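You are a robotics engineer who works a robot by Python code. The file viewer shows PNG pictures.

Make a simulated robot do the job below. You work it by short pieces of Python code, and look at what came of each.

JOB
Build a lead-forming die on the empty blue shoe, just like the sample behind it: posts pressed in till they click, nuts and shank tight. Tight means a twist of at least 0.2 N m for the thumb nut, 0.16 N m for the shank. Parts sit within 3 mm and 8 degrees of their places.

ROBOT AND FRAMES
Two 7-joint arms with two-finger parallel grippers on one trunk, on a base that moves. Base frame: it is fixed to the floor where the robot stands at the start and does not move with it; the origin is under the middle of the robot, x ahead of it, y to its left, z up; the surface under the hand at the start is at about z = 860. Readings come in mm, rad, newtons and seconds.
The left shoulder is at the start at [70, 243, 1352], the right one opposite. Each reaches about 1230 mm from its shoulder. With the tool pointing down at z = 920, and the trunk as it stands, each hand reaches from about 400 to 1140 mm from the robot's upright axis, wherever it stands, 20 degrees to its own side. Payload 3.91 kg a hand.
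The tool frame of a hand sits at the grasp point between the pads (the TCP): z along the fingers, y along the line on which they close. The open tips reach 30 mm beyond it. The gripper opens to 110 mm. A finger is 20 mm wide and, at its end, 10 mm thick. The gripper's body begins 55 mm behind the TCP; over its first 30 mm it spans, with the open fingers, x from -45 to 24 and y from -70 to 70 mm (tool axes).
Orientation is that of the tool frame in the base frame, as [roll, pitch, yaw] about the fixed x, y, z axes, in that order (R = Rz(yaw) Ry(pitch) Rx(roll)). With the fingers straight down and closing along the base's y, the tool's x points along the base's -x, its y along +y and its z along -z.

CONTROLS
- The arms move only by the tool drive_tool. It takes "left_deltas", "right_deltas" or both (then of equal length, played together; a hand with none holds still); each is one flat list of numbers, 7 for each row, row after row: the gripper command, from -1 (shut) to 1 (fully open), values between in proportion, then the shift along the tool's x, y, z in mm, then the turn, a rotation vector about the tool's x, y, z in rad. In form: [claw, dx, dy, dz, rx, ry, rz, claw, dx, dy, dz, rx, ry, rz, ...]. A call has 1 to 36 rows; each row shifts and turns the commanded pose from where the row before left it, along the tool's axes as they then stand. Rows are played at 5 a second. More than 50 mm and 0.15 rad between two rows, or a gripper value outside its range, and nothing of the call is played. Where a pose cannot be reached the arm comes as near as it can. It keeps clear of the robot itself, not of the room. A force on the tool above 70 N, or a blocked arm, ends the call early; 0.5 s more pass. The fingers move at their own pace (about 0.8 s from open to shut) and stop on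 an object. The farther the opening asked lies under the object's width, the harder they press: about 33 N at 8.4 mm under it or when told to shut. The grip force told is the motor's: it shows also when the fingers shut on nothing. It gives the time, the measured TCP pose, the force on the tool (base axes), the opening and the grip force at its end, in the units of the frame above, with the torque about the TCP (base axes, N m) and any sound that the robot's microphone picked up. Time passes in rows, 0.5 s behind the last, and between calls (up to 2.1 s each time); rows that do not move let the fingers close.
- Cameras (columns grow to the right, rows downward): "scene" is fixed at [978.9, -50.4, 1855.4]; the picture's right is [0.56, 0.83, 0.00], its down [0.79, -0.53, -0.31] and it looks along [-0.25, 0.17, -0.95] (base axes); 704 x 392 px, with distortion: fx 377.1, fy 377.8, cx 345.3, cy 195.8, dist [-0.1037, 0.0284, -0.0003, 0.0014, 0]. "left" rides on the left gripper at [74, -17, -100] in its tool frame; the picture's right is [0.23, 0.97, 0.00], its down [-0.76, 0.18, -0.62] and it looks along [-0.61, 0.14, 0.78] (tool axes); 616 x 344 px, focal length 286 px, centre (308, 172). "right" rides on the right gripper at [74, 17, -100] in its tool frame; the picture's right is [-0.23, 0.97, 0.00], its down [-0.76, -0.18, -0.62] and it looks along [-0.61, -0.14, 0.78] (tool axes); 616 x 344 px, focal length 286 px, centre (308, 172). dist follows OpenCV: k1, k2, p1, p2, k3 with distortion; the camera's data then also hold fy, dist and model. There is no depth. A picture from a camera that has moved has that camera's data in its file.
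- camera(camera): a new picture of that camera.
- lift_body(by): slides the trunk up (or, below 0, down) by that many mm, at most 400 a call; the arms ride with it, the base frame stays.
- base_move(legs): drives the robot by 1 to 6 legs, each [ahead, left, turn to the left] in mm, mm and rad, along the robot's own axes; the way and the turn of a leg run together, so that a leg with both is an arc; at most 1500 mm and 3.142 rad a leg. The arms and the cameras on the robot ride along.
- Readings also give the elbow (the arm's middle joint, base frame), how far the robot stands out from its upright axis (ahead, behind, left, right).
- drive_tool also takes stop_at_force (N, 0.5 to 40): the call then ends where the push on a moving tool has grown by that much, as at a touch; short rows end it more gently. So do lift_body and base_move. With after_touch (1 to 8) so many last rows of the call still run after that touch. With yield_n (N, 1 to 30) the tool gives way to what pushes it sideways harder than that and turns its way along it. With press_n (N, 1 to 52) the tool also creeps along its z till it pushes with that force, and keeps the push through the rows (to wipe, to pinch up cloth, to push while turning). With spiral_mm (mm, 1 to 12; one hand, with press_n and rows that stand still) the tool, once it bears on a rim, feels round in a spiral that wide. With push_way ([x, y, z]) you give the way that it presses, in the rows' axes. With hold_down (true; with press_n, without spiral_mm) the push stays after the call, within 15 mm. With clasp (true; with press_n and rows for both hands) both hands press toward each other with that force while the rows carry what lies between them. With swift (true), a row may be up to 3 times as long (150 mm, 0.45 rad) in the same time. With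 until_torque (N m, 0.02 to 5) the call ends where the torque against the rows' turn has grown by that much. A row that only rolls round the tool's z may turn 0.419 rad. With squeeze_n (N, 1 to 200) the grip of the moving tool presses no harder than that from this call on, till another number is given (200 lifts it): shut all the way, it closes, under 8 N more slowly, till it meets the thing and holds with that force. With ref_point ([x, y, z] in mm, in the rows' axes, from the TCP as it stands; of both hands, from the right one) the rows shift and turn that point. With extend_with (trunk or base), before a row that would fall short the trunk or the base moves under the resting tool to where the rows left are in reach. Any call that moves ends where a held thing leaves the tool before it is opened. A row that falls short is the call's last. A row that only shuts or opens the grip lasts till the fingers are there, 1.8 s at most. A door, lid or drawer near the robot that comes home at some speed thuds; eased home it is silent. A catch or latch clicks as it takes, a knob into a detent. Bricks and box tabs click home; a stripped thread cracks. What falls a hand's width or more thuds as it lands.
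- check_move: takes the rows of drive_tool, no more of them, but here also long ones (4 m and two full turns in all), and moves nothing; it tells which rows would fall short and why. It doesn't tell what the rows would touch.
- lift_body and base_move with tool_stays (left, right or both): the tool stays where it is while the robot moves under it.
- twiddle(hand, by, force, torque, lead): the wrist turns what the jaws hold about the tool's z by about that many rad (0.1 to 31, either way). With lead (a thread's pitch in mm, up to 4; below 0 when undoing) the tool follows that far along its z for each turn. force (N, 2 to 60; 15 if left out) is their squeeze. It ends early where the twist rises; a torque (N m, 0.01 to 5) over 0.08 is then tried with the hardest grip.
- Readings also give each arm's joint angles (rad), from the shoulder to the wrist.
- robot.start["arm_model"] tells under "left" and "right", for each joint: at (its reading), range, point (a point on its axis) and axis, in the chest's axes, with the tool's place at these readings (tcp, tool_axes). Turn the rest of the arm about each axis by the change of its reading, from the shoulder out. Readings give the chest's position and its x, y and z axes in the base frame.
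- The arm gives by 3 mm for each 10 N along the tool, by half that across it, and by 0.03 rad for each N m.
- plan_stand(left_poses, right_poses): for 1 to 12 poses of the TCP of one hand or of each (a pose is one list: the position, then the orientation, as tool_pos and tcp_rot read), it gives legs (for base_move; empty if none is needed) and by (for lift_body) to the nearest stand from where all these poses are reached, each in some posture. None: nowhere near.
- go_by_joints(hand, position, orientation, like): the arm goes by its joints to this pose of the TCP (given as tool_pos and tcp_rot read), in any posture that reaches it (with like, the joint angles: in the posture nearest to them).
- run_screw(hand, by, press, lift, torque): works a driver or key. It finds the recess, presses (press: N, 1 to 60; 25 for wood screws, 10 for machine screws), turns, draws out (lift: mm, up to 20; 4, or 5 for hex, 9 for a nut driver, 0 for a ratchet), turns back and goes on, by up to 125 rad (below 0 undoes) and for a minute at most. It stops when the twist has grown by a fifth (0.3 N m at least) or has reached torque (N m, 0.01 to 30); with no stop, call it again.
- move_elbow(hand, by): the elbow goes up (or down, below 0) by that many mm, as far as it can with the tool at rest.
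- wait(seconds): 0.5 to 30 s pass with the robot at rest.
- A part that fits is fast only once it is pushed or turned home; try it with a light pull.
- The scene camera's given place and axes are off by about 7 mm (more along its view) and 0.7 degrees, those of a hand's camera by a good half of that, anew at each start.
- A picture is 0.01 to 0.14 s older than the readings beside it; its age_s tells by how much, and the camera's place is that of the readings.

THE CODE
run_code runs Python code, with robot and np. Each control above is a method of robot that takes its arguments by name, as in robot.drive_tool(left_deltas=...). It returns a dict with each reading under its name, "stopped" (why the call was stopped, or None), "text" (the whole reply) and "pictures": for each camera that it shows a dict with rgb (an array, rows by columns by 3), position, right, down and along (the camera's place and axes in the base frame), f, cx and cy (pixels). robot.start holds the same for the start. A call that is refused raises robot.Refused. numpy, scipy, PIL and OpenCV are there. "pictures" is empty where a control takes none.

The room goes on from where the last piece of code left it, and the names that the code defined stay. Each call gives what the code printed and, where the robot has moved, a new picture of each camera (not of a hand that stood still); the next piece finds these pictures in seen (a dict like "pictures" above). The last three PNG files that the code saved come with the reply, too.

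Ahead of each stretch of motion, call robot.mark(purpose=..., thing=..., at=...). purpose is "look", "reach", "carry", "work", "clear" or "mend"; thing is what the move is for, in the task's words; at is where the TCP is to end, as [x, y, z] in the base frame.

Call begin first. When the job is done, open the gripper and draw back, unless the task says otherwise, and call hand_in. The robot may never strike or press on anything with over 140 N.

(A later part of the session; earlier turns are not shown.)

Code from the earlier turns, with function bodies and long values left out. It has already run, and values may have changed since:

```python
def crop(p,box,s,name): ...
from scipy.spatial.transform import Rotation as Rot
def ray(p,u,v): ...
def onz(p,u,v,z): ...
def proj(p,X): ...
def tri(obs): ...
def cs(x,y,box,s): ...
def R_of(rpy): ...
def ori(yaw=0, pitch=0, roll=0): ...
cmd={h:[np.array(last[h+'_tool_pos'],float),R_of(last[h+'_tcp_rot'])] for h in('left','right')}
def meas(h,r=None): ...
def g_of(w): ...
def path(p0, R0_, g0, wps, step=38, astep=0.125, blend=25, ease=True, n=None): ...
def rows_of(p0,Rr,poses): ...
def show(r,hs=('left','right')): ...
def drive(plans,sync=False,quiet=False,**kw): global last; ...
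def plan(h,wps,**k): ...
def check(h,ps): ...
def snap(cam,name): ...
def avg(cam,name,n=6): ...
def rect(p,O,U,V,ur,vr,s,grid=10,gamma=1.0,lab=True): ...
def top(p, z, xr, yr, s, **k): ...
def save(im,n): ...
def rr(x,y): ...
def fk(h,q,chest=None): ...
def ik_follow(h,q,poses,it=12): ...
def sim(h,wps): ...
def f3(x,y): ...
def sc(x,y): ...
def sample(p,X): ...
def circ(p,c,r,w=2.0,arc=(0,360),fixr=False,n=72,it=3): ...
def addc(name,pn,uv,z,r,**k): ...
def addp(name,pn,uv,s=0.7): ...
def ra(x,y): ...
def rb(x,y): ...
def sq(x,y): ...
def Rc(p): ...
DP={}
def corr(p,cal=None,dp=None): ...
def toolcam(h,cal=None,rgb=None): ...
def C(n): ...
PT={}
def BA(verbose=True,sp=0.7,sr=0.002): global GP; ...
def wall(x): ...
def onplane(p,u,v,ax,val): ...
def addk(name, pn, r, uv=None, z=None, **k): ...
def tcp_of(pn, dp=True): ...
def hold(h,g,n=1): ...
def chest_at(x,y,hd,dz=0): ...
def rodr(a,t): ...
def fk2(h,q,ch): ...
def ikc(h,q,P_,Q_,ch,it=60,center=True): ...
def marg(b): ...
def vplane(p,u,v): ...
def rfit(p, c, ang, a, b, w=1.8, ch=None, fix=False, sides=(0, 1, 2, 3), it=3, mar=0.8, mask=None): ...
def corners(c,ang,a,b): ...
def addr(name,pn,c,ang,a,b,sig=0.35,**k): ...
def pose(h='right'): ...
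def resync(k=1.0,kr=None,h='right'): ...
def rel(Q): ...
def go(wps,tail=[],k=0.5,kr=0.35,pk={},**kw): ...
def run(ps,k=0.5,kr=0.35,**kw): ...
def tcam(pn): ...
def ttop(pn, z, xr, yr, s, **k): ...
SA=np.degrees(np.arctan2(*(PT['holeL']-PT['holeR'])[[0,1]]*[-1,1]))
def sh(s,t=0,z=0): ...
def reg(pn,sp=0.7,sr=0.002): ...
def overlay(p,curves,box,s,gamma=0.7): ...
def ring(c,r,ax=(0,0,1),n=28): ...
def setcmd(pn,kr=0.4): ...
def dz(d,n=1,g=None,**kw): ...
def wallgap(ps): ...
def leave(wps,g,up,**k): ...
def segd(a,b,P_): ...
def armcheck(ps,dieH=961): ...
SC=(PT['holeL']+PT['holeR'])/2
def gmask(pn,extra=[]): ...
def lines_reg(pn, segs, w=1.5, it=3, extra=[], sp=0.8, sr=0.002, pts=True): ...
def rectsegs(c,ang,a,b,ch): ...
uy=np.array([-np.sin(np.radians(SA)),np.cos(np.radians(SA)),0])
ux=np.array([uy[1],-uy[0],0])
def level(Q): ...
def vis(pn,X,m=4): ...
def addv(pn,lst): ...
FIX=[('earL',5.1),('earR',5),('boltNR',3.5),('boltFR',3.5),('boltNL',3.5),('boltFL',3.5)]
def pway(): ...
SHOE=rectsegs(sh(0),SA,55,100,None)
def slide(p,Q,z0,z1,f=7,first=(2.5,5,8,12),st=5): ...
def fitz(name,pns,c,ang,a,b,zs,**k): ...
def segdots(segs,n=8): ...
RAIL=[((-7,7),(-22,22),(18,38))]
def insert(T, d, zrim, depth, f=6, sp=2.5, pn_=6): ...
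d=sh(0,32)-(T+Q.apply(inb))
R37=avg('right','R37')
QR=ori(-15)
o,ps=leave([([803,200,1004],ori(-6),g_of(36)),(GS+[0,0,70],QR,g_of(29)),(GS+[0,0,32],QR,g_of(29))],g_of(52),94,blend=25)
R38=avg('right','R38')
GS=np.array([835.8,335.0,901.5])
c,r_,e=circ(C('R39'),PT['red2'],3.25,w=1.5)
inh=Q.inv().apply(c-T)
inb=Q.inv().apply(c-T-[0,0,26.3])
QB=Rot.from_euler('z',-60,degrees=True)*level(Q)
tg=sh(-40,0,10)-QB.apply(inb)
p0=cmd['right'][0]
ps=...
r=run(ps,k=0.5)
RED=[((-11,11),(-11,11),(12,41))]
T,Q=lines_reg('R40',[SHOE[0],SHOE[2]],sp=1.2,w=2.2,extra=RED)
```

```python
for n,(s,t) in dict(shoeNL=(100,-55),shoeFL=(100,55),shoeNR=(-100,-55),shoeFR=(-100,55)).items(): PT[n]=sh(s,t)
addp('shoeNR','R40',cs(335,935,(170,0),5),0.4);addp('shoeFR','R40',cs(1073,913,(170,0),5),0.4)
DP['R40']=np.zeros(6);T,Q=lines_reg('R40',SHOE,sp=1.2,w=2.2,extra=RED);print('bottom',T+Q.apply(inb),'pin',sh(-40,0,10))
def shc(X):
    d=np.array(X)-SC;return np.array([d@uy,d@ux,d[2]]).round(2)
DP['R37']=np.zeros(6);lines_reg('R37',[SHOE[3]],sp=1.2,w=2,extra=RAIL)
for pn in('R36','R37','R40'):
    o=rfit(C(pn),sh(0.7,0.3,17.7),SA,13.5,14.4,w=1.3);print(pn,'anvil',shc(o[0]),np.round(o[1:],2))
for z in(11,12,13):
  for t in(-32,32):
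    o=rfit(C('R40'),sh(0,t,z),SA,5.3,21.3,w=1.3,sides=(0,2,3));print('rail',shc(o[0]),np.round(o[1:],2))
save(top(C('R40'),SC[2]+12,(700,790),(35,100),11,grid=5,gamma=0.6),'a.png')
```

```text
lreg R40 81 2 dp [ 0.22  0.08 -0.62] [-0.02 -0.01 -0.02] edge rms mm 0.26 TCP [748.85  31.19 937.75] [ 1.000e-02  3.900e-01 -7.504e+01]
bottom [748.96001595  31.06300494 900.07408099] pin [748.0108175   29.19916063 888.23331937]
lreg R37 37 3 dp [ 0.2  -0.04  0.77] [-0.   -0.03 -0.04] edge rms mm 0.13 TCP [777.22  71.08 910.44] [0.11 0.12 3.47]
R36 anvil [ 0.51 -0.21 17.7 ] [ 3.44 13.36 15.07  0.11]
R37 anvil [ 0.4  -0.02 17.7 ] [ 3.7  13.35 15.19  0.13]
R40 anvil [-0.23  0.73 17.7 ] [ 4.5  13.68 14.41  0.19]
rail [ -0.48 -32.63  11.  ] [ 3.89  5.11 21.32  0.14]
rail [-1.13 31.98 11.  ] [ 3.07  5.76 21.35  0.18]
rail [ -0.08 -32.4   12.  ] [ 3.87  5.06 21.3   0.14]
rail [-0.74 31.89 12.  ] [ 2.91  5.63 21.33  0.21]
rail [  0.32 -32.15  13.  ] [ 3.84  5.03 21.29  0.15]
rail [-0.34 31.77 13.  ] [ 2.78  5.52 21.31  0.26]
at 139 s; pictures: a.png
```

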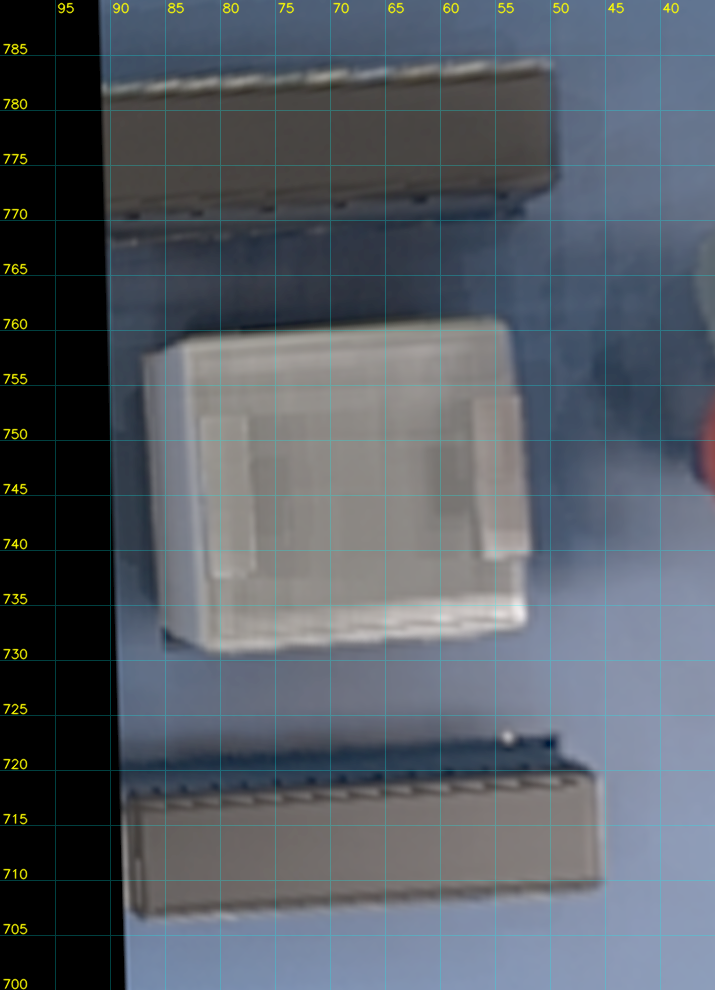

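```python
robot.mark(purpose='work',thing='first red stop',at=list(tg+[0,0,-10]))
d=sh(-40,0,10)-(T+Q.apply(inb))
r,dep=insert(T,d*0.85,tg[2],10,f=5)
R41=avg('right','R41');T,Q=lines_reg('R41',SHOE,sp=1.2,w=2.2,extra=RED);print('bottom',shc(T+Q.apply(inb)))
```

```text
TCP [745.72  28.46 916.53] rot [ 7.000e-02  1.900e-01 -7.511e+01] err [-2.32 -1.14  3.12] [-0.02 -0.08 -0.12]
right pos [746.5  29.2 916.3] rel.rot [  0.09   0.17 -75.03] F [2.0, 0.4, 0.2] M [0.02, -0.06, 0.01] w 18.9 gf 33.1 elb [709.8, -450.9, 1252.6] q [1.395, 0.463, -1.855, 1.995, -1.885, 1.309, -0.234]
t 141.5 chest [165.0, -0.3, 1349.3] stopped: stopped in row 9 (right hand): the force on the tool changed by as much as was asked; the commanded pose now lies on the row's line, as far along as the tool got | right joints allow a turn about the tool's z of: [3.665, -2.793] / stopped in row 9 (right hand): the force on the tool changed by as much as was asked; the commanded pose now lies on the row's line, as far along as the tool got
depth 9.5
lreg R41 79 0 dp [ 1.59  0.04 -0.05] [-0.02 -0.01  0.04] edge rms mm 0.11 TCP [747.31  28.5  916.48] [  0.08   0.17 -75.07]
bottom [-40.92  -0.57   0.58]
at 142 s; pictures: scene, right
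```

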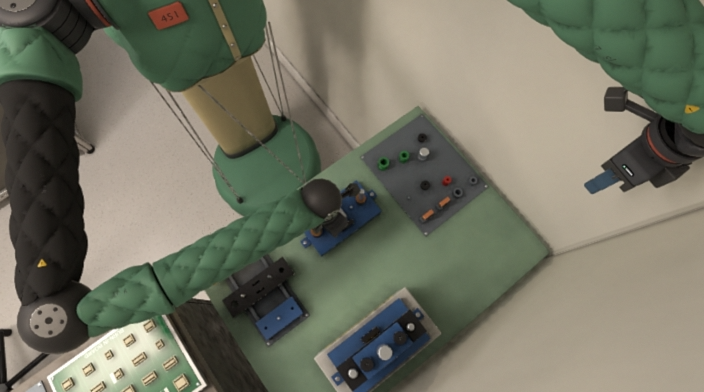

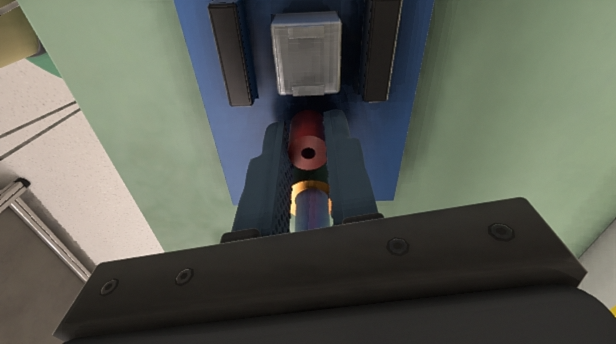

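```python
GS=np.array([821.8,372.6,901.5]);QR=ori(-95)
cmd['right']=[T.copy(),cmd['right'][1]]
o,ps=leave([([785,200,1006],ori(-85),g_of(29)),(GS+[0,0,70],QR,g_of(29)),(GS+[0,0,32],QR,g_of(29))],g_of(29),90,blend=25)
print(np.array([p[0] for p in ps]).round().tolist());check('right',o+ps);armcheck(ps);print(wallgap(ps))
robot.mark(purpose='clear',thing='first red stop',at=list(cmd['right'][0]+[0,0,90]))
run(o,k=0,kr=0)
robot.mark(purpose='reach',thing='second red stop',at=list(GS))
r=run(ps,k=0.5)
R42=avg('right','R42');addv('R42',FIX+[('red1',3.25),('nut2',3.1),('nut1',3.1)]);T,Q=reg('R42',sp=1)
print(circ(C('R42'),PT['red1'],3.2,w=1.3))
```

```text
[[747.0, 29.0, 936.0], [747.0, 29.0, 971.0], [749.0, 35.0, 1000.0], [755.0, 63.0, 1006.0], [763.0, 98.0, 1006.0], [770.0, 133.0, 1006.0], [778.0, 167.0, 1006.0], [785.0, 202.0, 1005.0], [793.0, 236.0, 999.0], [800.0, 270.0, 992.0], [807.0, 304.0, 985.0], [814.0, 338.0, 978.0], [821.0, 368.0, 968.0], [822.0, 373.0, 946.0], [822.0, 373.0, 934.0]]
16 rows: every row is in reach
axis gap to cabinet/die [222. 165.] end elbow [ 731. -109. 1230.] q [ 1.35 -0.18 -1.75  1.25 -1.73  1.37 -0.02]
25.746481710628586
TCP [746.01  28.06 914.77] rot [  0.24   0.2  -75.11] err [-1.3  -0.45 -1.71] [ 0.05 -0.16  0.01]
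right pos [745.8  29.2 917. ] rel.rot [  0.21   0.17 -75.03] F [0.0, 0.3, -0.5] M [0.01, 0.03, 0.01] w 28.8 gf 0.0 elb [709.8, -450.9, 1252.6] q [1.395, 0.463, -1.857, 1.997, -1.887, 1.307, -0.234]
t 142.1 chest [164.3, -0.4, 1349.4] stopped: None | right joints allow a turn about the tool's z of: [3.665, -2.793]
TCP [819.73 371.04 933.47] rot [-5.000e-02 -4.000e-02 -9.486e+01] err [-2.07 -1.56 -0.03] [-0.04  0.05  0.14]
right pos [820.2 369.9 935. ] rel.rot [ -0.15  -0.11 -94.92] F [0.4, -0.1, 0.8] M [0.0, -0.01, 0.01] w 28.8 gf 0.0 elb [734.6, -115.6, 1233.0] q [1.361, -0.168, -1.751, 1.292, -1.742, 1.375, 0.01]
t 146.3 chest [166.5, 3.6, 1349.1] stopped: None | right joints allow a turn about the tool's z of: [3.316, -2.967]
reg R42 3 dp [0.62 1.27 1.12] [ 0.01 -0.02 -0.05] rms 0.17 TCP [820.35 372.31 934.59] [-3.000e-02 -3.000e-02 -9.492e+01]
(array([821.89057447, 372.59725115, 888.79661861]), np.float64(3.0975933269946077), 0.07523694100560463)
at 146 s; pictures: scene, right
```

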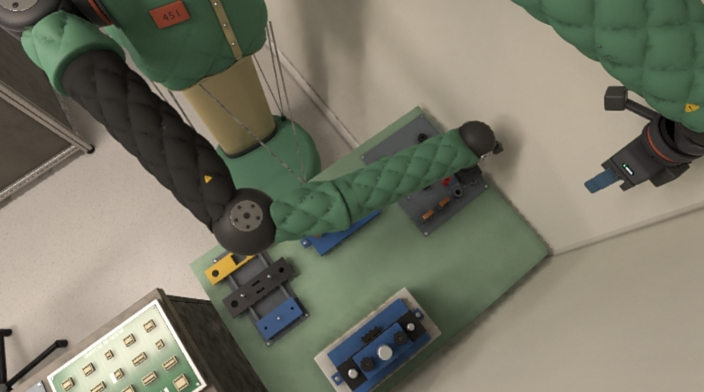

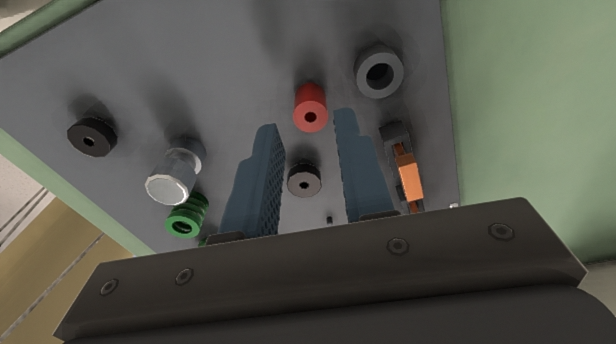

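```python
cmd['right'][0]=0.3*cmd['right'][0]+0.7*T
GS=np.array([821.9,372.6,901.3])
r=go([(GS,QR,g_of(29))],tail=[-1],pk=dict(step=20),k=0.5)
R43=avg('right','R43');addv('R43',FIX+[('nut1',3.1),('nut2',3.1),('shank',12.9)]);T,Q=reg('R43',sp=1)
c,r_,e=circ(C('R43'),PT['red1'],3.25,w=1.5);print(c,r_,e);inh=Q.inv().apply(c-T);print(inh)
assert 16<r['right_width']<21 and e<0.3
inb=Q.inv().apply(c-T-[0,0,26.3]);QB=Rot.from_euler('z',-7,degrees=True)*level(Q)
tg=sh(40,0,10)-QB.apply(inb);print(inb,tg,rel(QB))
p0=cmd['right'][0]
ps=plan('right',[(p0+[0,0,60],None),([778,215,1014],QB),(tg*[1,1,0]+[0,0,1014],QB),(tg+[0,0,11],QB)],blend=24,step=36)
print(np.array([p[0] for p in ps]).round().tolist());check('right',ps);armcheck(ps)
robot.mark(purpose='carry',thing='second red stop',at=list(tg+[0,0,-10]))
r=run(ps,k=0.5)
R44=avg('right','R44')
addv('R44',FIX)
T,Q=lines_reg('R44',SHOE,sp=1.2,w=2.2,extra=RED);print('bottom',shc(T+Q.apply(inb)))
save(overlay(C('R44'),segdots(SHOE,30)+[ring(PT['pinL'],3,n=12),ring(T+Q.apply(inb),10),ring(sh(72,0,82),5),ring(sh(72,0,26),13)],(100,0,480,230),4),'a.png')
```

```text
TCP [820.82 370.87 900.59] rot [ -0.13  -0.12 -94.74] err [-1.08 -1.73 -0.71] [-0.11  0.14  0.26]
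right pos [821.3 371.7 900.5] rel.rot [-3.000e-02 -6.000e-02 -9.486e+01] F [0.2, -0.7, -0.8] M [0.02, 0.0, 0.01] w 18.8 gf 32.8 elb [727.2, -107.6, 1216.3] q [1.328, -0.18, -1.775, 1.253, -1.761, 1.346, -0.007]
t 147.9 chest [166.5, 3.7, 1349.1] stopped: None | right joints allow a turn about the tool's z of: [3.142, -2.967]
reg R43 2 dp [-0.34  1.87  0.08] [-0.01 -0.02 -0.04] rms 0.07 TCP [820.48 372.74 900.67] [ -0.11  -0.12 -94.78]
[820.52679624 373.03744902 888.79661861] 3.1295472568055414 0.04563844817605209
[ 0.32482408  0.04044452 11.87439196]
[ 0.3813418   0.09130193 38.17428206] [742.58610483 108.75076214 926.40833277] [  -0.     -0.12 -101.78]
[[821.0, 372.0, 919.0], [821.0, 369.0, 951.0], [815.0, 349.0, 969.0], [807.0, 319.0, 979.0], [798.0, 288.0, 989.0], [790.0, 258.0, 999.0], [781.0, 228.0, 1009.0], [772.0, 197.0, 1014.0], [761.0, 165.0, 1014.0], [751.0, 134.0, 1014.0], [744.0, 112.0, 1004.0], [743.0, 109.0, 974.0], [743.0, 109.0, 949.0], [743.0, 109.0, 937.0]]
14 rows: every row is in reach
axis gap to cabinet/die [228. 167.] end elbow [ 731. -380. 1244.] q [ 1.38  0.33 -1.8   1.91 -1.84  1.36  0.27]
TCP [741.64 110.4  937.83] rot [-1.8000e-01  2.0000e-02 -1.0194e+02] err [-0.95  1.65  0.42] [ 0.17  0.14 -0.16]
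right pos [741.6 111.2 938.4] rel.rot [-3.0000e-02  0.0000e+00 -1.0185e+02] F [0.3, 0.0, -0.9] M [0.0, -0.02, -0.02] w 18.8 gf 33.1 elb [730.2, -377.6, 1249.5] q [1.388, 0.319, -1.799, 1.927, -1.848, 1.368, 0.293]
t 151.7 chest [165.2, 0.7, 1348.0] stopped: None | right joints allow a turn about the tool's z of: [3.142, -3.316]
lreg R44 97 0 dp [ 0.28 -0.33  0.22] [-0.01 -0.   -0.  ] edge rms mm 0.22 TCP [741.92 110.07 938.05] [  -0.17    0.   -101.95]
bottom [41.48 -0.67 21.65]
at 152 s; pictures: scene, right, a.png
```

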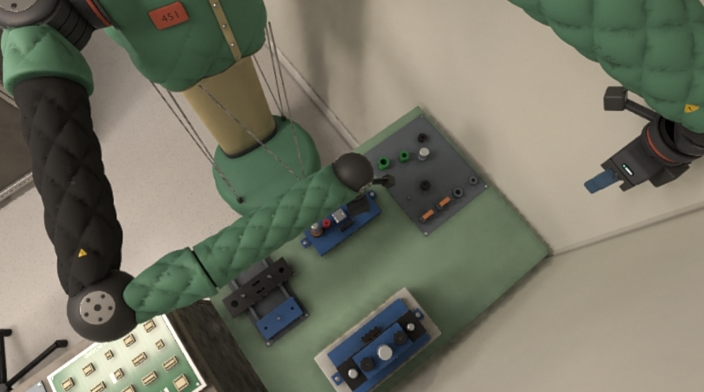

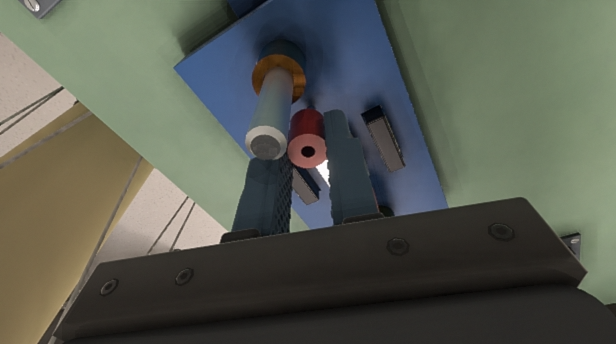

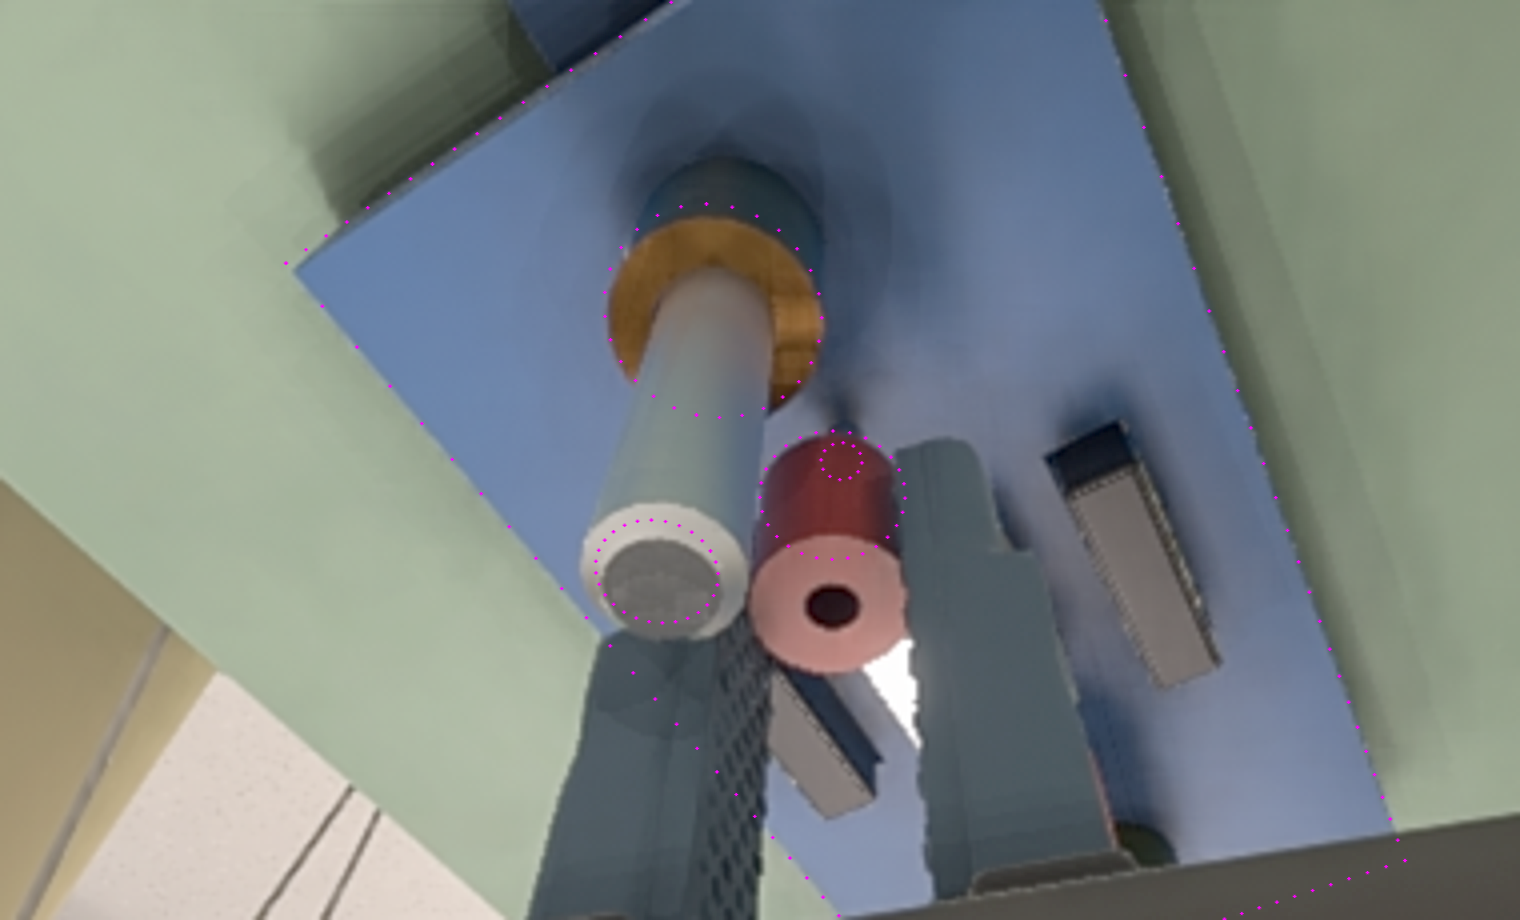

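```python
PT['topL']=sh(72,0,82);PT['topR']=sh(-72,0,82)
addp('shoeNL','R44',cs(293,270,(100,0),4),0.4)
DP['R44']=np.array([0.3,1.3,0.2,0,0,0])
T,Q=lines_reg('R44',[SHOE[1],SHOE[3],(SHOE[0][0],SHOE[0][1],(-0.5,-0.5,1.5))],sp=1.2,w=1.0,extra=RED);print('bottom',shc(T+Q.apply(inb)))
c,r_,e=circ(C('R44'),PT['topL'],4.9,w=1.0);print(shc(c),r_,e)
c,r_,e=circ(C('R44'),sh(72,0,26.3),13,w=1.0,arc=(-20,200));print(shc(c),r_,e)
save(overlay(C('R44'),segdots(SHOE,30)+[ring(PT['pinL'],3,n=12),ring(sh(40,0,0),3,n=12),ring(sh(72,0,82),5),ring(sh(72,0,26.3),13)],(160,0,380,190),6),'a.png')
```

```text
lreg R44 95 1 dp [0.26 0.36 0.32] [-0.01 -0.01 -0.02] edge rms mm 0.21 TCP [741.9  110.76 938.15] [  -0.17    0.   -101.97]
bottom [42.16 -0.64 21.75]
[70.93 -0.61 82.  ] 5.000252036168513 0.19731059290318026
[71.44 -0.39 26.3 ] 12.902475320063314 0.08397482120194996
at 152 s; pictures: a.png
```

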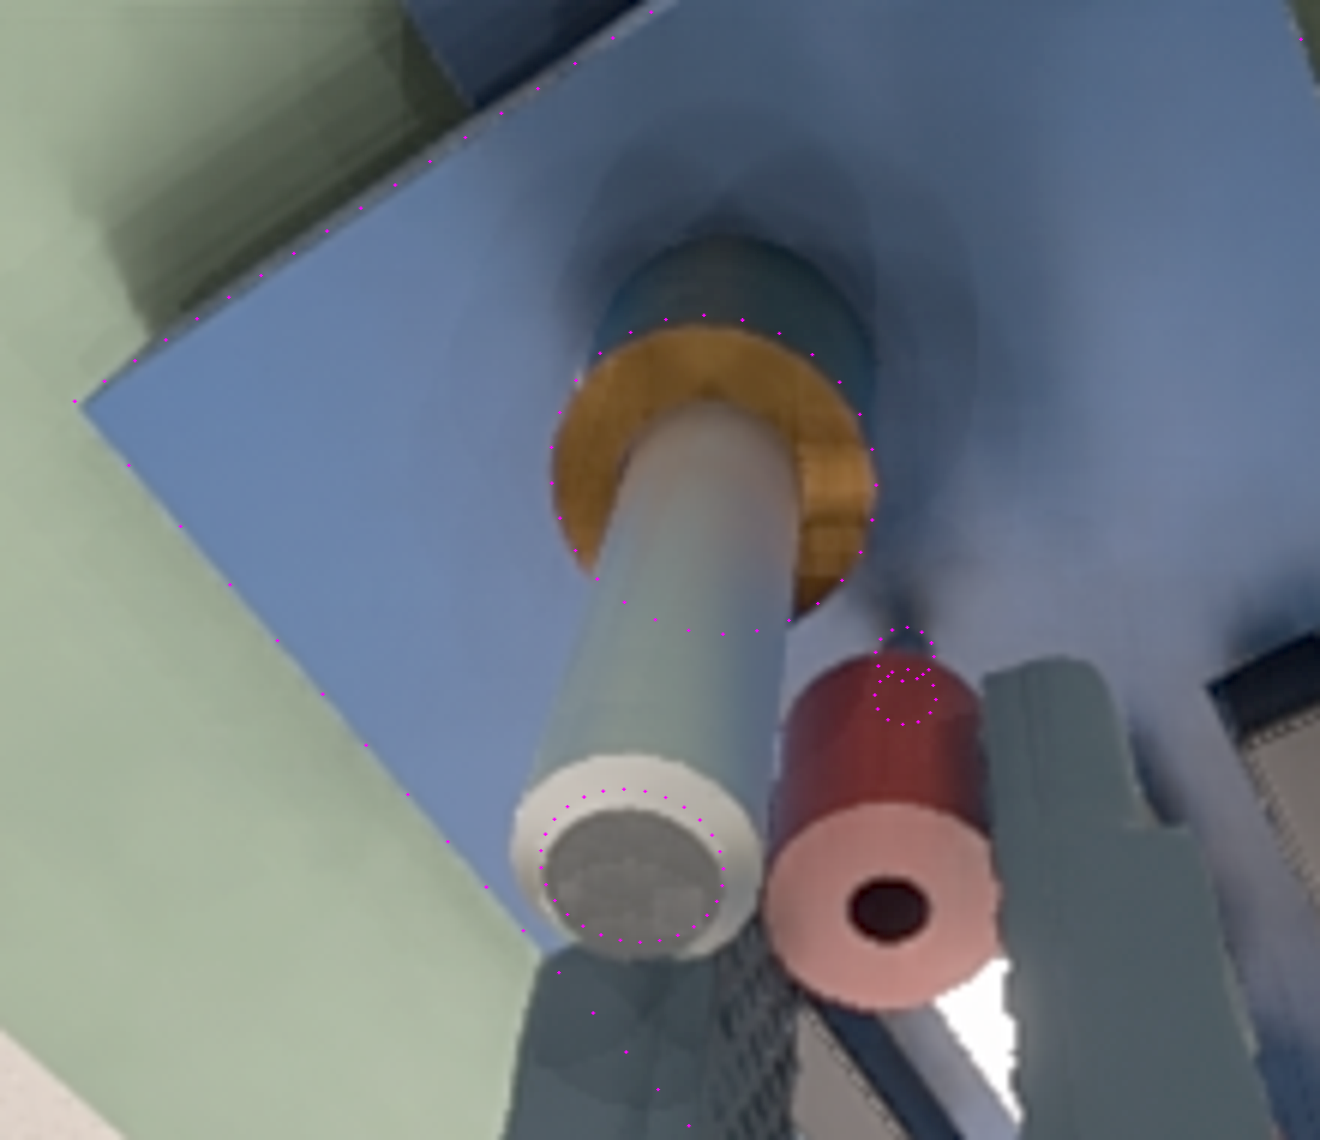

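```python
robot.mark(purpose='work',thing='second red stop',at=list(tg+[0,0,-10]))
d=-2.55*uy+0.55*ux
r,dep=insert(T,d*0.82,tg[2],10,f=5)
R45=avg('right','R45');T,Q=lines_reg('R45',[SHOE[1],SHOE[3]],sp=1.2,w=2.2,extra=RED);print('bottom',shc(T+Q.apply(inb)))
c,r_,e=circ(C('R45'),PT['topL'],4.9,w=1.5);print(shc(c),r_,e)
```

```text
TCP [742.79 107.98 917.1 ] rot [-7.0000e-02 -6.0000e-02 -1.0186e+02] err [ 0.3  -0.73  3.2 ] [ 0.01  0.01 -0.02]
right pos [742.5 107.9 917.1] rel.rot [  -0.15    0.   -101.85] F [0.4, -0.5, -0.5] M [-0.01, -0.01, -0.01] w 18.8 gf 32.5 elb [732.3, -378.9, 1234.7] q [1.365, 0.321, -1.815, 1.909, -1.873, 1.351, 0.284]
t 154.0 chest [165.4, 0.7, 1347.9] stopped: stopped in row 9 (right hand): the force on the tool changed by as much as was asked; the commanded pose now lies on the row's line, as far along as the tool got | right joints allow a turn about the tool's z of: [3.142, -3.316] / stopped in row 9 (right hand): the force on the tool changed by as much as was asked; the commanded pose now lies on the row's line, as far along as the tool got
depth 9.3
lreg R45 67 0 dp [0.34 0.02 0.08] [-0.01 -0.   -0.04] edge rms mm 0.17 TCP [743.14 108.   917.19] [-7.000e-02 -7.000e-02 -1.019e+02]
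bottom [39.26  0.47  0.78]
[70.62 -0.9  82.  ] 5.077951829764402 0.2000317750637404
at 154 s; pictures: scene, right
```

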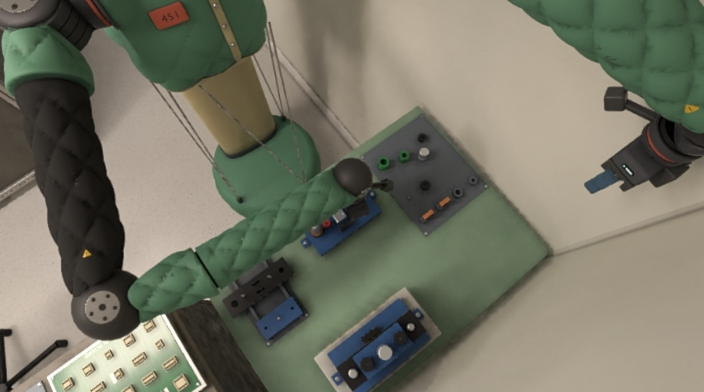

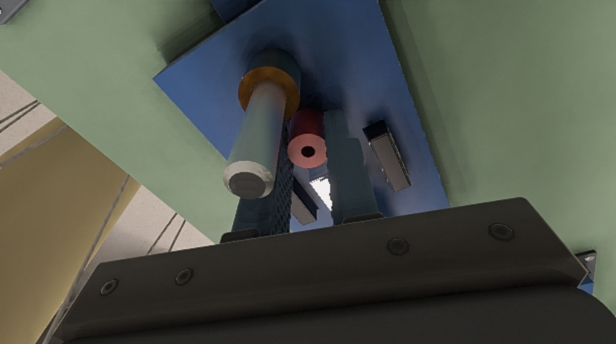

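```python
YC=(PT['yelL']+PT['yelR'])/2;dd=PT['yelL']-PT['yelR'];YA=np.degrees(np.arctan2(-dd[0],dd[1]));print(YC,YA,np.linalg.norm(dd))
GY=np.array([YC[0],YC[1],898.0]);QR=ori(YA-90)
cmd['right']=[T.copy(),cmd['right'][1]]
o,ps=leave([([725,-30,1006],ori(-92),g_of(50)),(GY+[0,0,75],QR,g_of(58)),(GY+[0,0,40],QR,g_of(58))],g_of(29),90,blend=22)
print(np.array([p[0] for p in ps]).round().tolist());check('right',o+ps);armcheck(ps)
robot.mark(purpose='clear',thing='second red stop',at=list(cmd['right'][0]+[0,0,90]))
run(o,k=0,kr=0)
robot.mark(purpose='reach',thing='yellow plate',at=list(GY))
r=run(ps,k=0.5)
R46=avg('right','R46');addv('R46',[('rkNR',3.5),('rkNL',3.5),('rkFR',3.5),('rkFL',3.5),('yelR',9.25),('yelL',7.3),('blkR',9.1),('blkL',7)]);T,Q=reg('R46',sp=1)
print(rfit(C('R46'),YC,YA,21.5,95,mask=gmask('R46'),sides=(0,2,3),w=2));print(rfit(C('R46'),YC,YA,15,16.5,mask=gmask('R46'),w=2,ch=(1,1,0)))
save(top(C('R46'),YC[2],(660,830),(-320,-110),7,grid=10,gamma=0.7),'a.png')
```

```text
[ 693.91395342 -209.98116951  879.89824758] 3.765183537105302 143.42852375896715
[[743.0, 108.0, 937.0], [743.0, 108.0, 972.0], [742.0, 102.0, 1002.0], [738.0, 72.0, 1007.0], [734.0, 37.0, 1007.0], [729.0, 2.0, 1006.0], [724.0, -34.0, 1005.0], [718.0, -68.0, 999.0], [712.0, -103.0, 993.0], [707.0, -137.0, 986.0], [701.0, -172.0, 980.0], [695.0, -204.0, 972.0], [694.0, -210.0, 950.0], [694.0, -210.0, 938.0]]
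15 rows: every row is in reach
axis gap to cabinet/die [174. 168.] end elbow [ 554. -666. 1291.] q [ 1.43  0.96 -1.91  2.24 -1.93  1.27 -0.29]
TCP [742.94 107.79 916.71] rot [-1.0000e-01 -7.0000e-02 -1.0187e+02] err [-0.2  -0.21 -0.47] [ 0.    0.03 -0.01]
right pos [742.7 107.7 916.7] rel.rot [  -0.15    0.   -101.85] F [-0.7, 0.4, 0.1] M [-0.03, 0.0, -0.02] w 29.0 gf 0.1 elb [731.1, -378.4, 1232.7] q [1.365, 0.321, -1.815, 1.908, -1.873, 1.351, 0.284]
t 154.8 chest [165.1, 0.6, 1348.0] stopped: None | right joints allow a turn about the tool's z of: [3.142, -3.316]
TCP [ 694.46 -209.07  937.86] rot [ 1.000e-02 -2.800e-01 -8.613e+01] err [ 0.55  0.91 -0.14] [-0.28 -0.03  0.11]
right pos [ 695.  -209.8  939.1] rel.rot [  0.15  -0.29 -86.09] F [1.0, -1.2, -0.1] M [-0.02, -0.01, -0.01] w 58.0 gf 0.0 elb [552.8, -665.1, 1290.5] q [1.436, 0.958, -1.913, 2.262, -1.943, 1.285, -0.265]
t 159.0 chest [162.7, -3.6, 1348.5] stopped: None | right joints allow a turn about the tool's z of: [3.316, -2.793]
skip rkNL [ 655.  -153.8  862.9] 2.8 0.27
reg R46 3 dp [ 0.51 -0.88 -0.39] [-0.   -0.01 -0.  ] rms 0.08 TCP [ 694.97 -209.94  937.46] [ 2.000e-02 -2.800e-01 -8.613e+01]
(array([ 693.87259273, -208.37141692,  879.89824758]), np.float64(3.886241205083244), np.float64(21.978136262986126), np.float64(94.9359004823565), 0.12188410749272915)
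(array([ 693.74633569, -210.39883034,  879.89824758]), np.float64(3.8236391254355455), np.float64(15.380909243305279), np.float64(16.904780462156985), 0.08901234508764794)
at 159 s; pictures: scene, right, a.png
```

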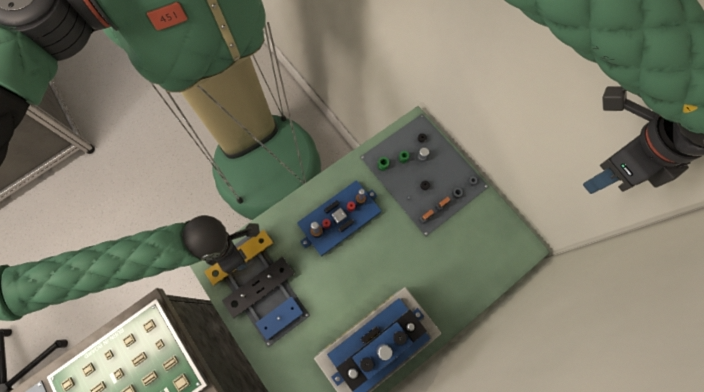

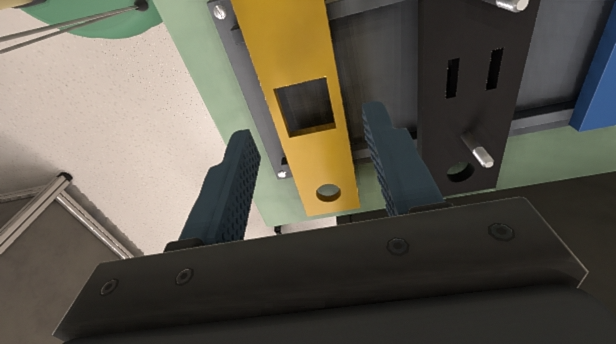

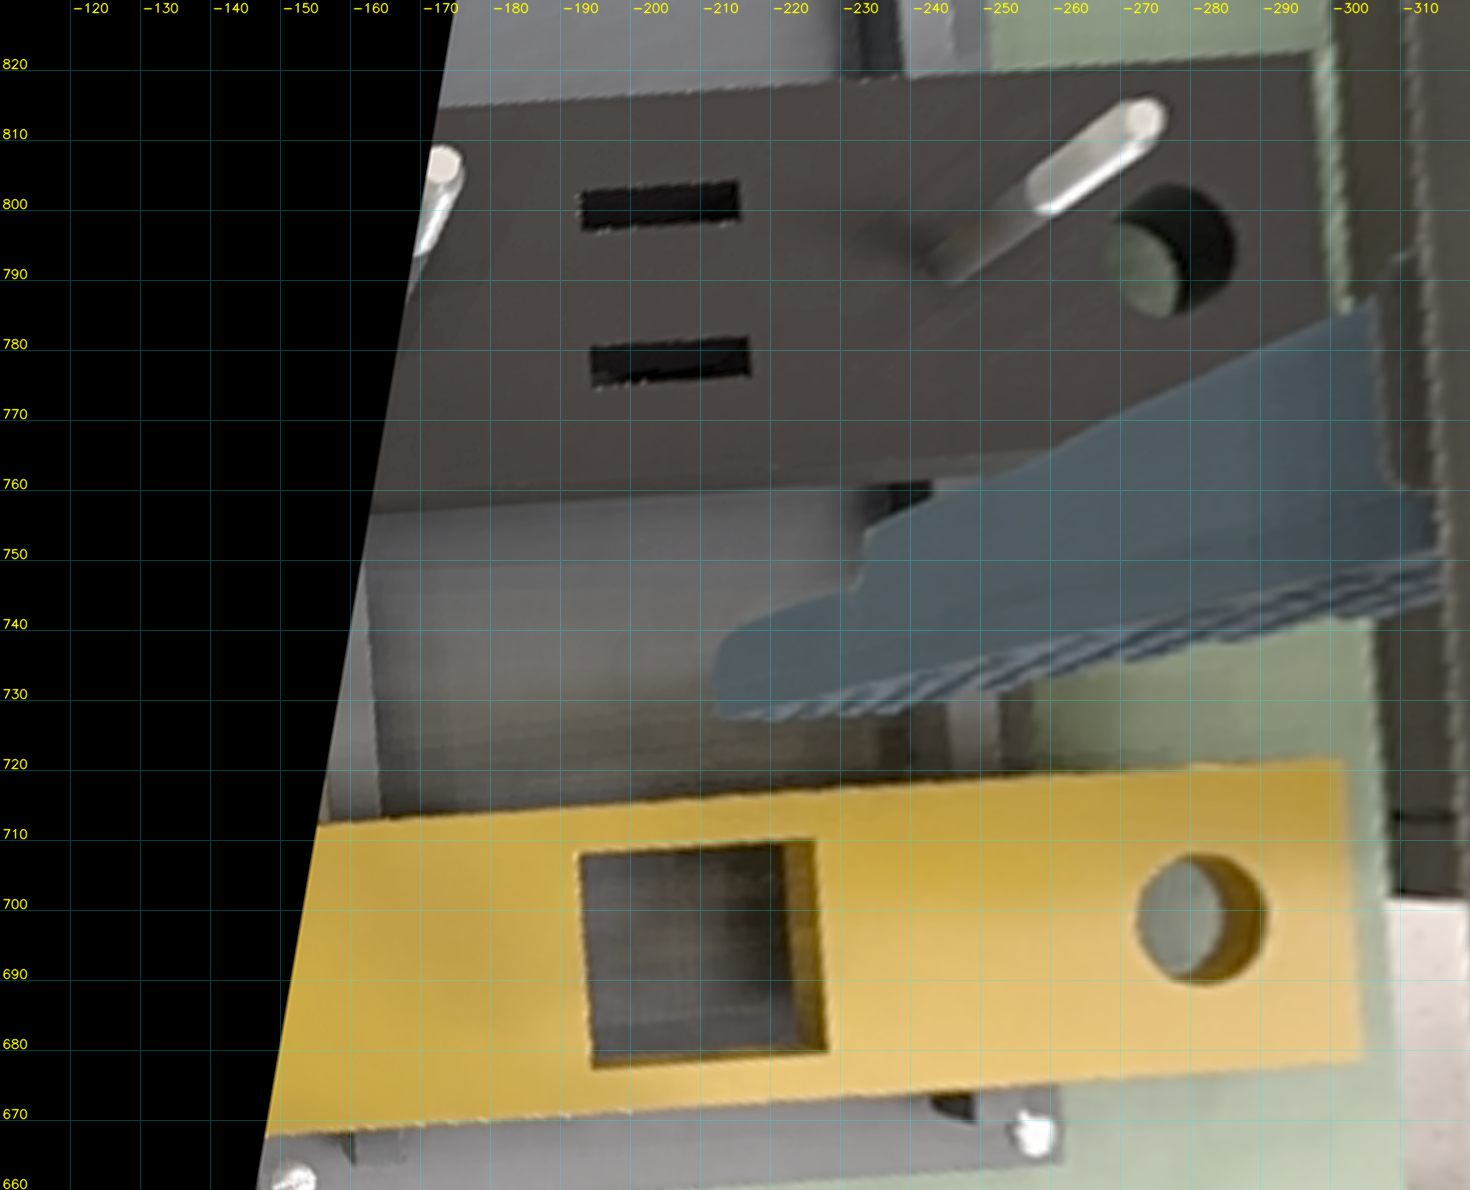

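```python
cmd['right'][0]=0.3*cmd['right'][0]+0.7*T
GY=np.array([693.85,-210.1,898.5]);QR=ori(3.8-90)
r=go([(GY,QR,g_of(54))],tail=[-1],pk=dict(step=20),k=0.5)
R47=avg('right','R47');addv('R47',[('rkNR',3.3),('rkNL',3.3),('blkR',9.1)])
BS=[corners(np.array([788.0,-203.3,882.3]),3.7,26,95)[i] for i in range(4)]
T,Q=reg('R47',sp=1)
o1=rfit(C('R47'),YC,YA,22,95,mask=gmask('R47'),sides=(0,2),w=2);o2=rfit(C('R47'),YC,YA,15.4,16.9,mask=gmask('R47'),w=2,ch=(1,1,0));print(o1,'\n',o2,Q.inv().apply(o2[0]-T))
save(ttop('R47',T[2]-YC[2],(-80,60),(-40,40),9,grid=5,gamma=0.8),'a.png')
```

```text
TCP [ 693.41 -210.46  899.46] rot [-3.000e-01  3.000e-02 -8.619e+01] err [-0.44 -0.36  0.96] [0.01 0.3  0.01]
right pos [ 694.2 -211.9  899. ] rel.rot [ -0.32   0.   -86.15] F [0.3, -0.3, 0.2] M [0.01, 0.0, -0.02] w 43.4 gf 32.7 elb [558.2, -661.3, 1271.1] q [1.379, 0.944, -1.929, 2.222, -1.993, 1.246, -0.269]
t 161.0 chest [163.0, -3.5, 1348.4] stopped: None | right joints allow a turn about the tool's z of: [3.316, -2.793]
skip rkNR [ 662.8 -272.2  862.9] 3.0 0.43
reg R47 1 dp [ 0.68  0.04 -0.23] [-0.   -0.01 -0.01] rms 0.02 TCP [ 694.09 -210.42  899.23] [-2.90e-01  2.00e-02 -8.62e+01]
(array([ 693.82602068, -209.98707314,  879.89824758]), np.float64(3.844740738805964), np.float64(22.229346963763927), np.float64(95.0), 0.08623331346147232) 
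 (array([ 693.66340699, -211.68228164,  879.89824758]), np.float64(3.781653021288535), np.float64(15.567213423404409), np.float64(17.091917816430126), 0.08136931227106473) [-1.2379573  -0.41444796 19.33494176]
at 161 s; pictures: scene, right, a.png
```

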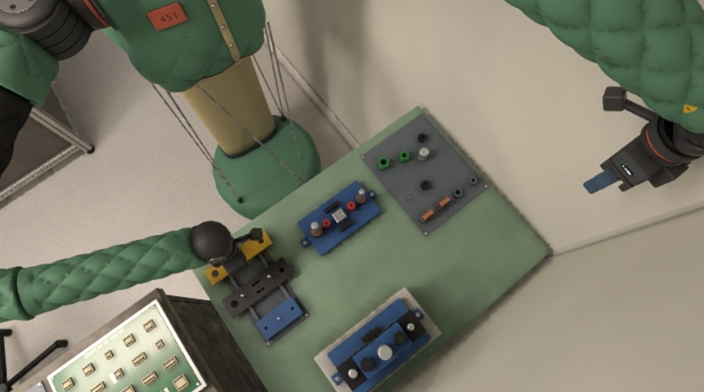

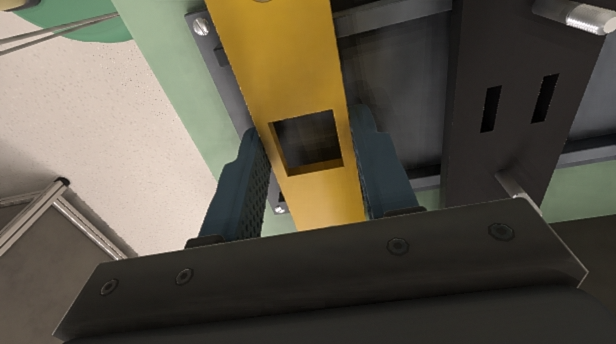

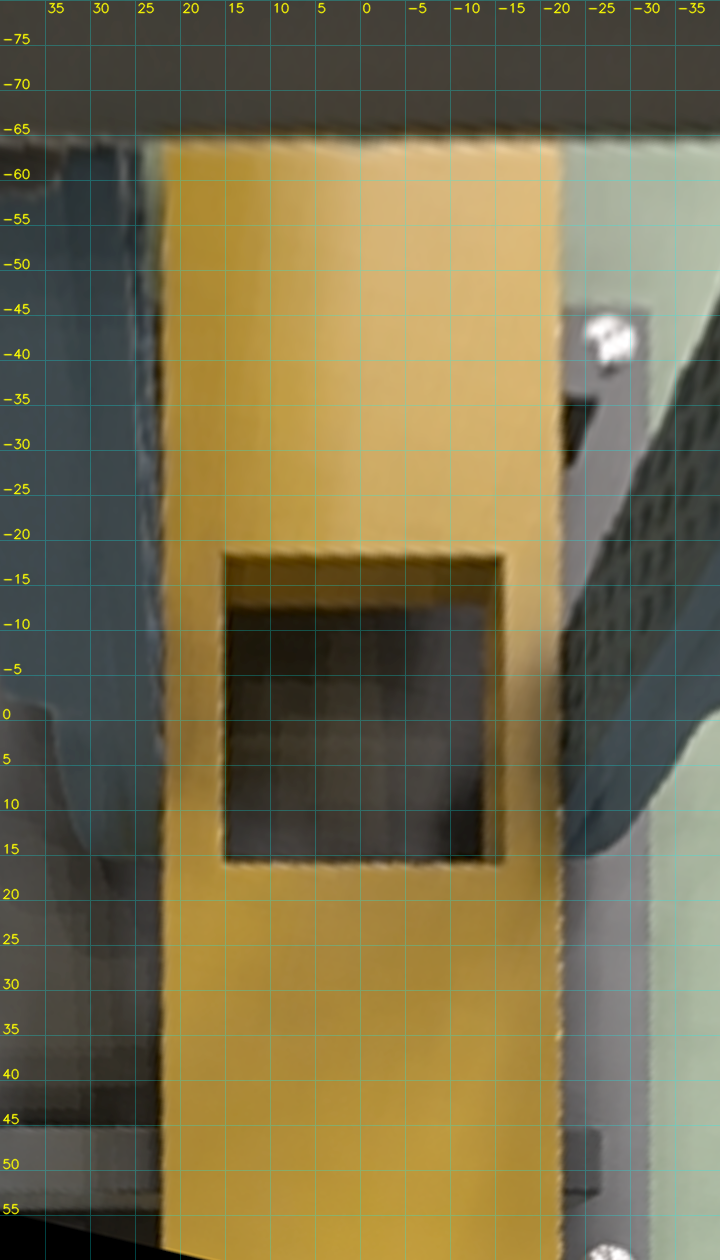

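```python
inb=np.array([-0.35,-0.2,26.0]);Qg=Q;pa=3.82
QB=Rot.from_euler('z',SA-pa,degrees=True)*level(Q)
def plate_pose(T,Q,Qg,pa,inb):
    # centre of the underside in shoe coordinates, its turn, and both hole centres
    u=Qg.inv().apply([-np.sin(np.radians(pa)),np.cos(np.radians(pa)),0]);c=T+Q.apply(inb);a=Q.apply(u)
    return shc(c),np.degrees(np.arctan2(-a[0],a[1]))-SA,shc(c+72*a),shc(c-72*a)
tg=sh(0,0,82)-QB.apply(inb);print(tg,rel(QB))
p0=cmd['right'][0]
ps=path(*cmd['right'],-1,[(p0+[0,0,14],None)],n=1,ease=False)
ps+=path(ps[-1][0],ps[-1][1],-1,[(p0+[0,0,75],None),([706,-135,1008],QB),(tg*[1,1,0]+[0,0,1010],QB),(tg+[0,0,10],QB)],blend=25,step=32)
print(np.array([p[0] for p in ps]).round().tolist());check('right',ps);armcheck(ps)
robot.mark(purpose='carry',thing='yellow plate',at=list(tg+[0,0,-56]))
r=run(ps,k=0.5)
R48=avg('right','R48');YEL=[((-96,96),(-23,23),(17,27))]
T,Q=lines_reg('R48',SHOE,sp=1.2,w=2.2,extra=YEL);print(plate_pose(T,Q,Qg,pa,inb))
print('in hand',rfit(toolcam('right',rgb=R48['rgb']),[-0.35,-0.2,18],0,16.9,15.4,w=1.5,ch=(1,1,-1)))
RAILS=rectsegs(sh(-0.1,-32.4,12),SA,5.2,21.3,None)+rectsegs(sh(-0.6,31.9,12),SA-0.8,5.4,21.3,None)
save(overlay(C('R48'),segdots(SHOE,30)+segdots(RAILS,8)+[ring(sh(-40.4,0,26.3),10),ring(sh(40,0,26.3),10)],(130,0,470,240),4),'a.png')
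```

```text
[745.55096137  69.4645413  986.23345195] [-0.000e+00  2.000e-02 -8.624e+01]
[[694.0, -210.0, 913.0], [694.0, -210.0, 930.0], [694.0, -209.0, 961.0], [697.0, -193.0, 982.0], [701.0, -165.0, 995.0], [706.0, -136.0, 1005.0], [712.0, -105.0, 1008.0], [718.0, -75.0, 1009.0], [724.0, -44.0, 1009.0], [730.0, -13.0, 1009.0], [736.0, 18.0, 1009.0], [742.0, 49.0, 1010.0], [745.0, 69.0, 1007.0], [746.0, 69.0, 996.0]]
14 rows: every row is in reach
axis gap to cabinet/die [153. 226.] end elbow [ 730. -421. 1285.] q [ 1.46  0.4  -1.77  1.98 -1.77  1.39 -0.03]
TCP [744.83  68.44 995.22] rot [  0.12   0.11 -86.18] err [-0.72 -1.02 -1.01] [ 0.1  -0.11  0.05]
right pos [743.5  68.1 996.1] rel.rot [ 3.000e-02 -6.000e-02 -8.615e+01] F [0.0, 0.3, -1.5] M [-0.01, 0.0, 0.0] w 43.4 gf 32.8 elb [728.6, -422.0, 1287.7] q [1.463, 0.405, -1.775, 2.012, -1.782, 1.393, 0.002]
t 164.3 chest [164.4, -0.1, 1350.2] stopped: None | right joints allow a turn about the tool's z of: [3.316, -2.967]
lreg R48 32 0 dp [0.72 0.03 0.05] [-0.   -0.01  0.01] edge rms mm 0.32 TCP [745.54  68.48 995.27] [  0.13   0.11 -86.18]
(array([-9.400e-01, -2.000e-02,  9.104e+01]), np.float64(0.06032260178280913), array([ 7.106e+01, -9.000e-02,  9.115e+01]), array([-7.294e+01,  6.000e-02,  9.092e+01]))
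in hand (array([-0.4474473 ,  0.42988259, 18.        ]), np.float64(0.4787852649938245), np.float64(16.997377634386464), np.float64(14.66057978602891), 0.3087270595228169)
at 164 s; pictures: scene, right, a.png
```

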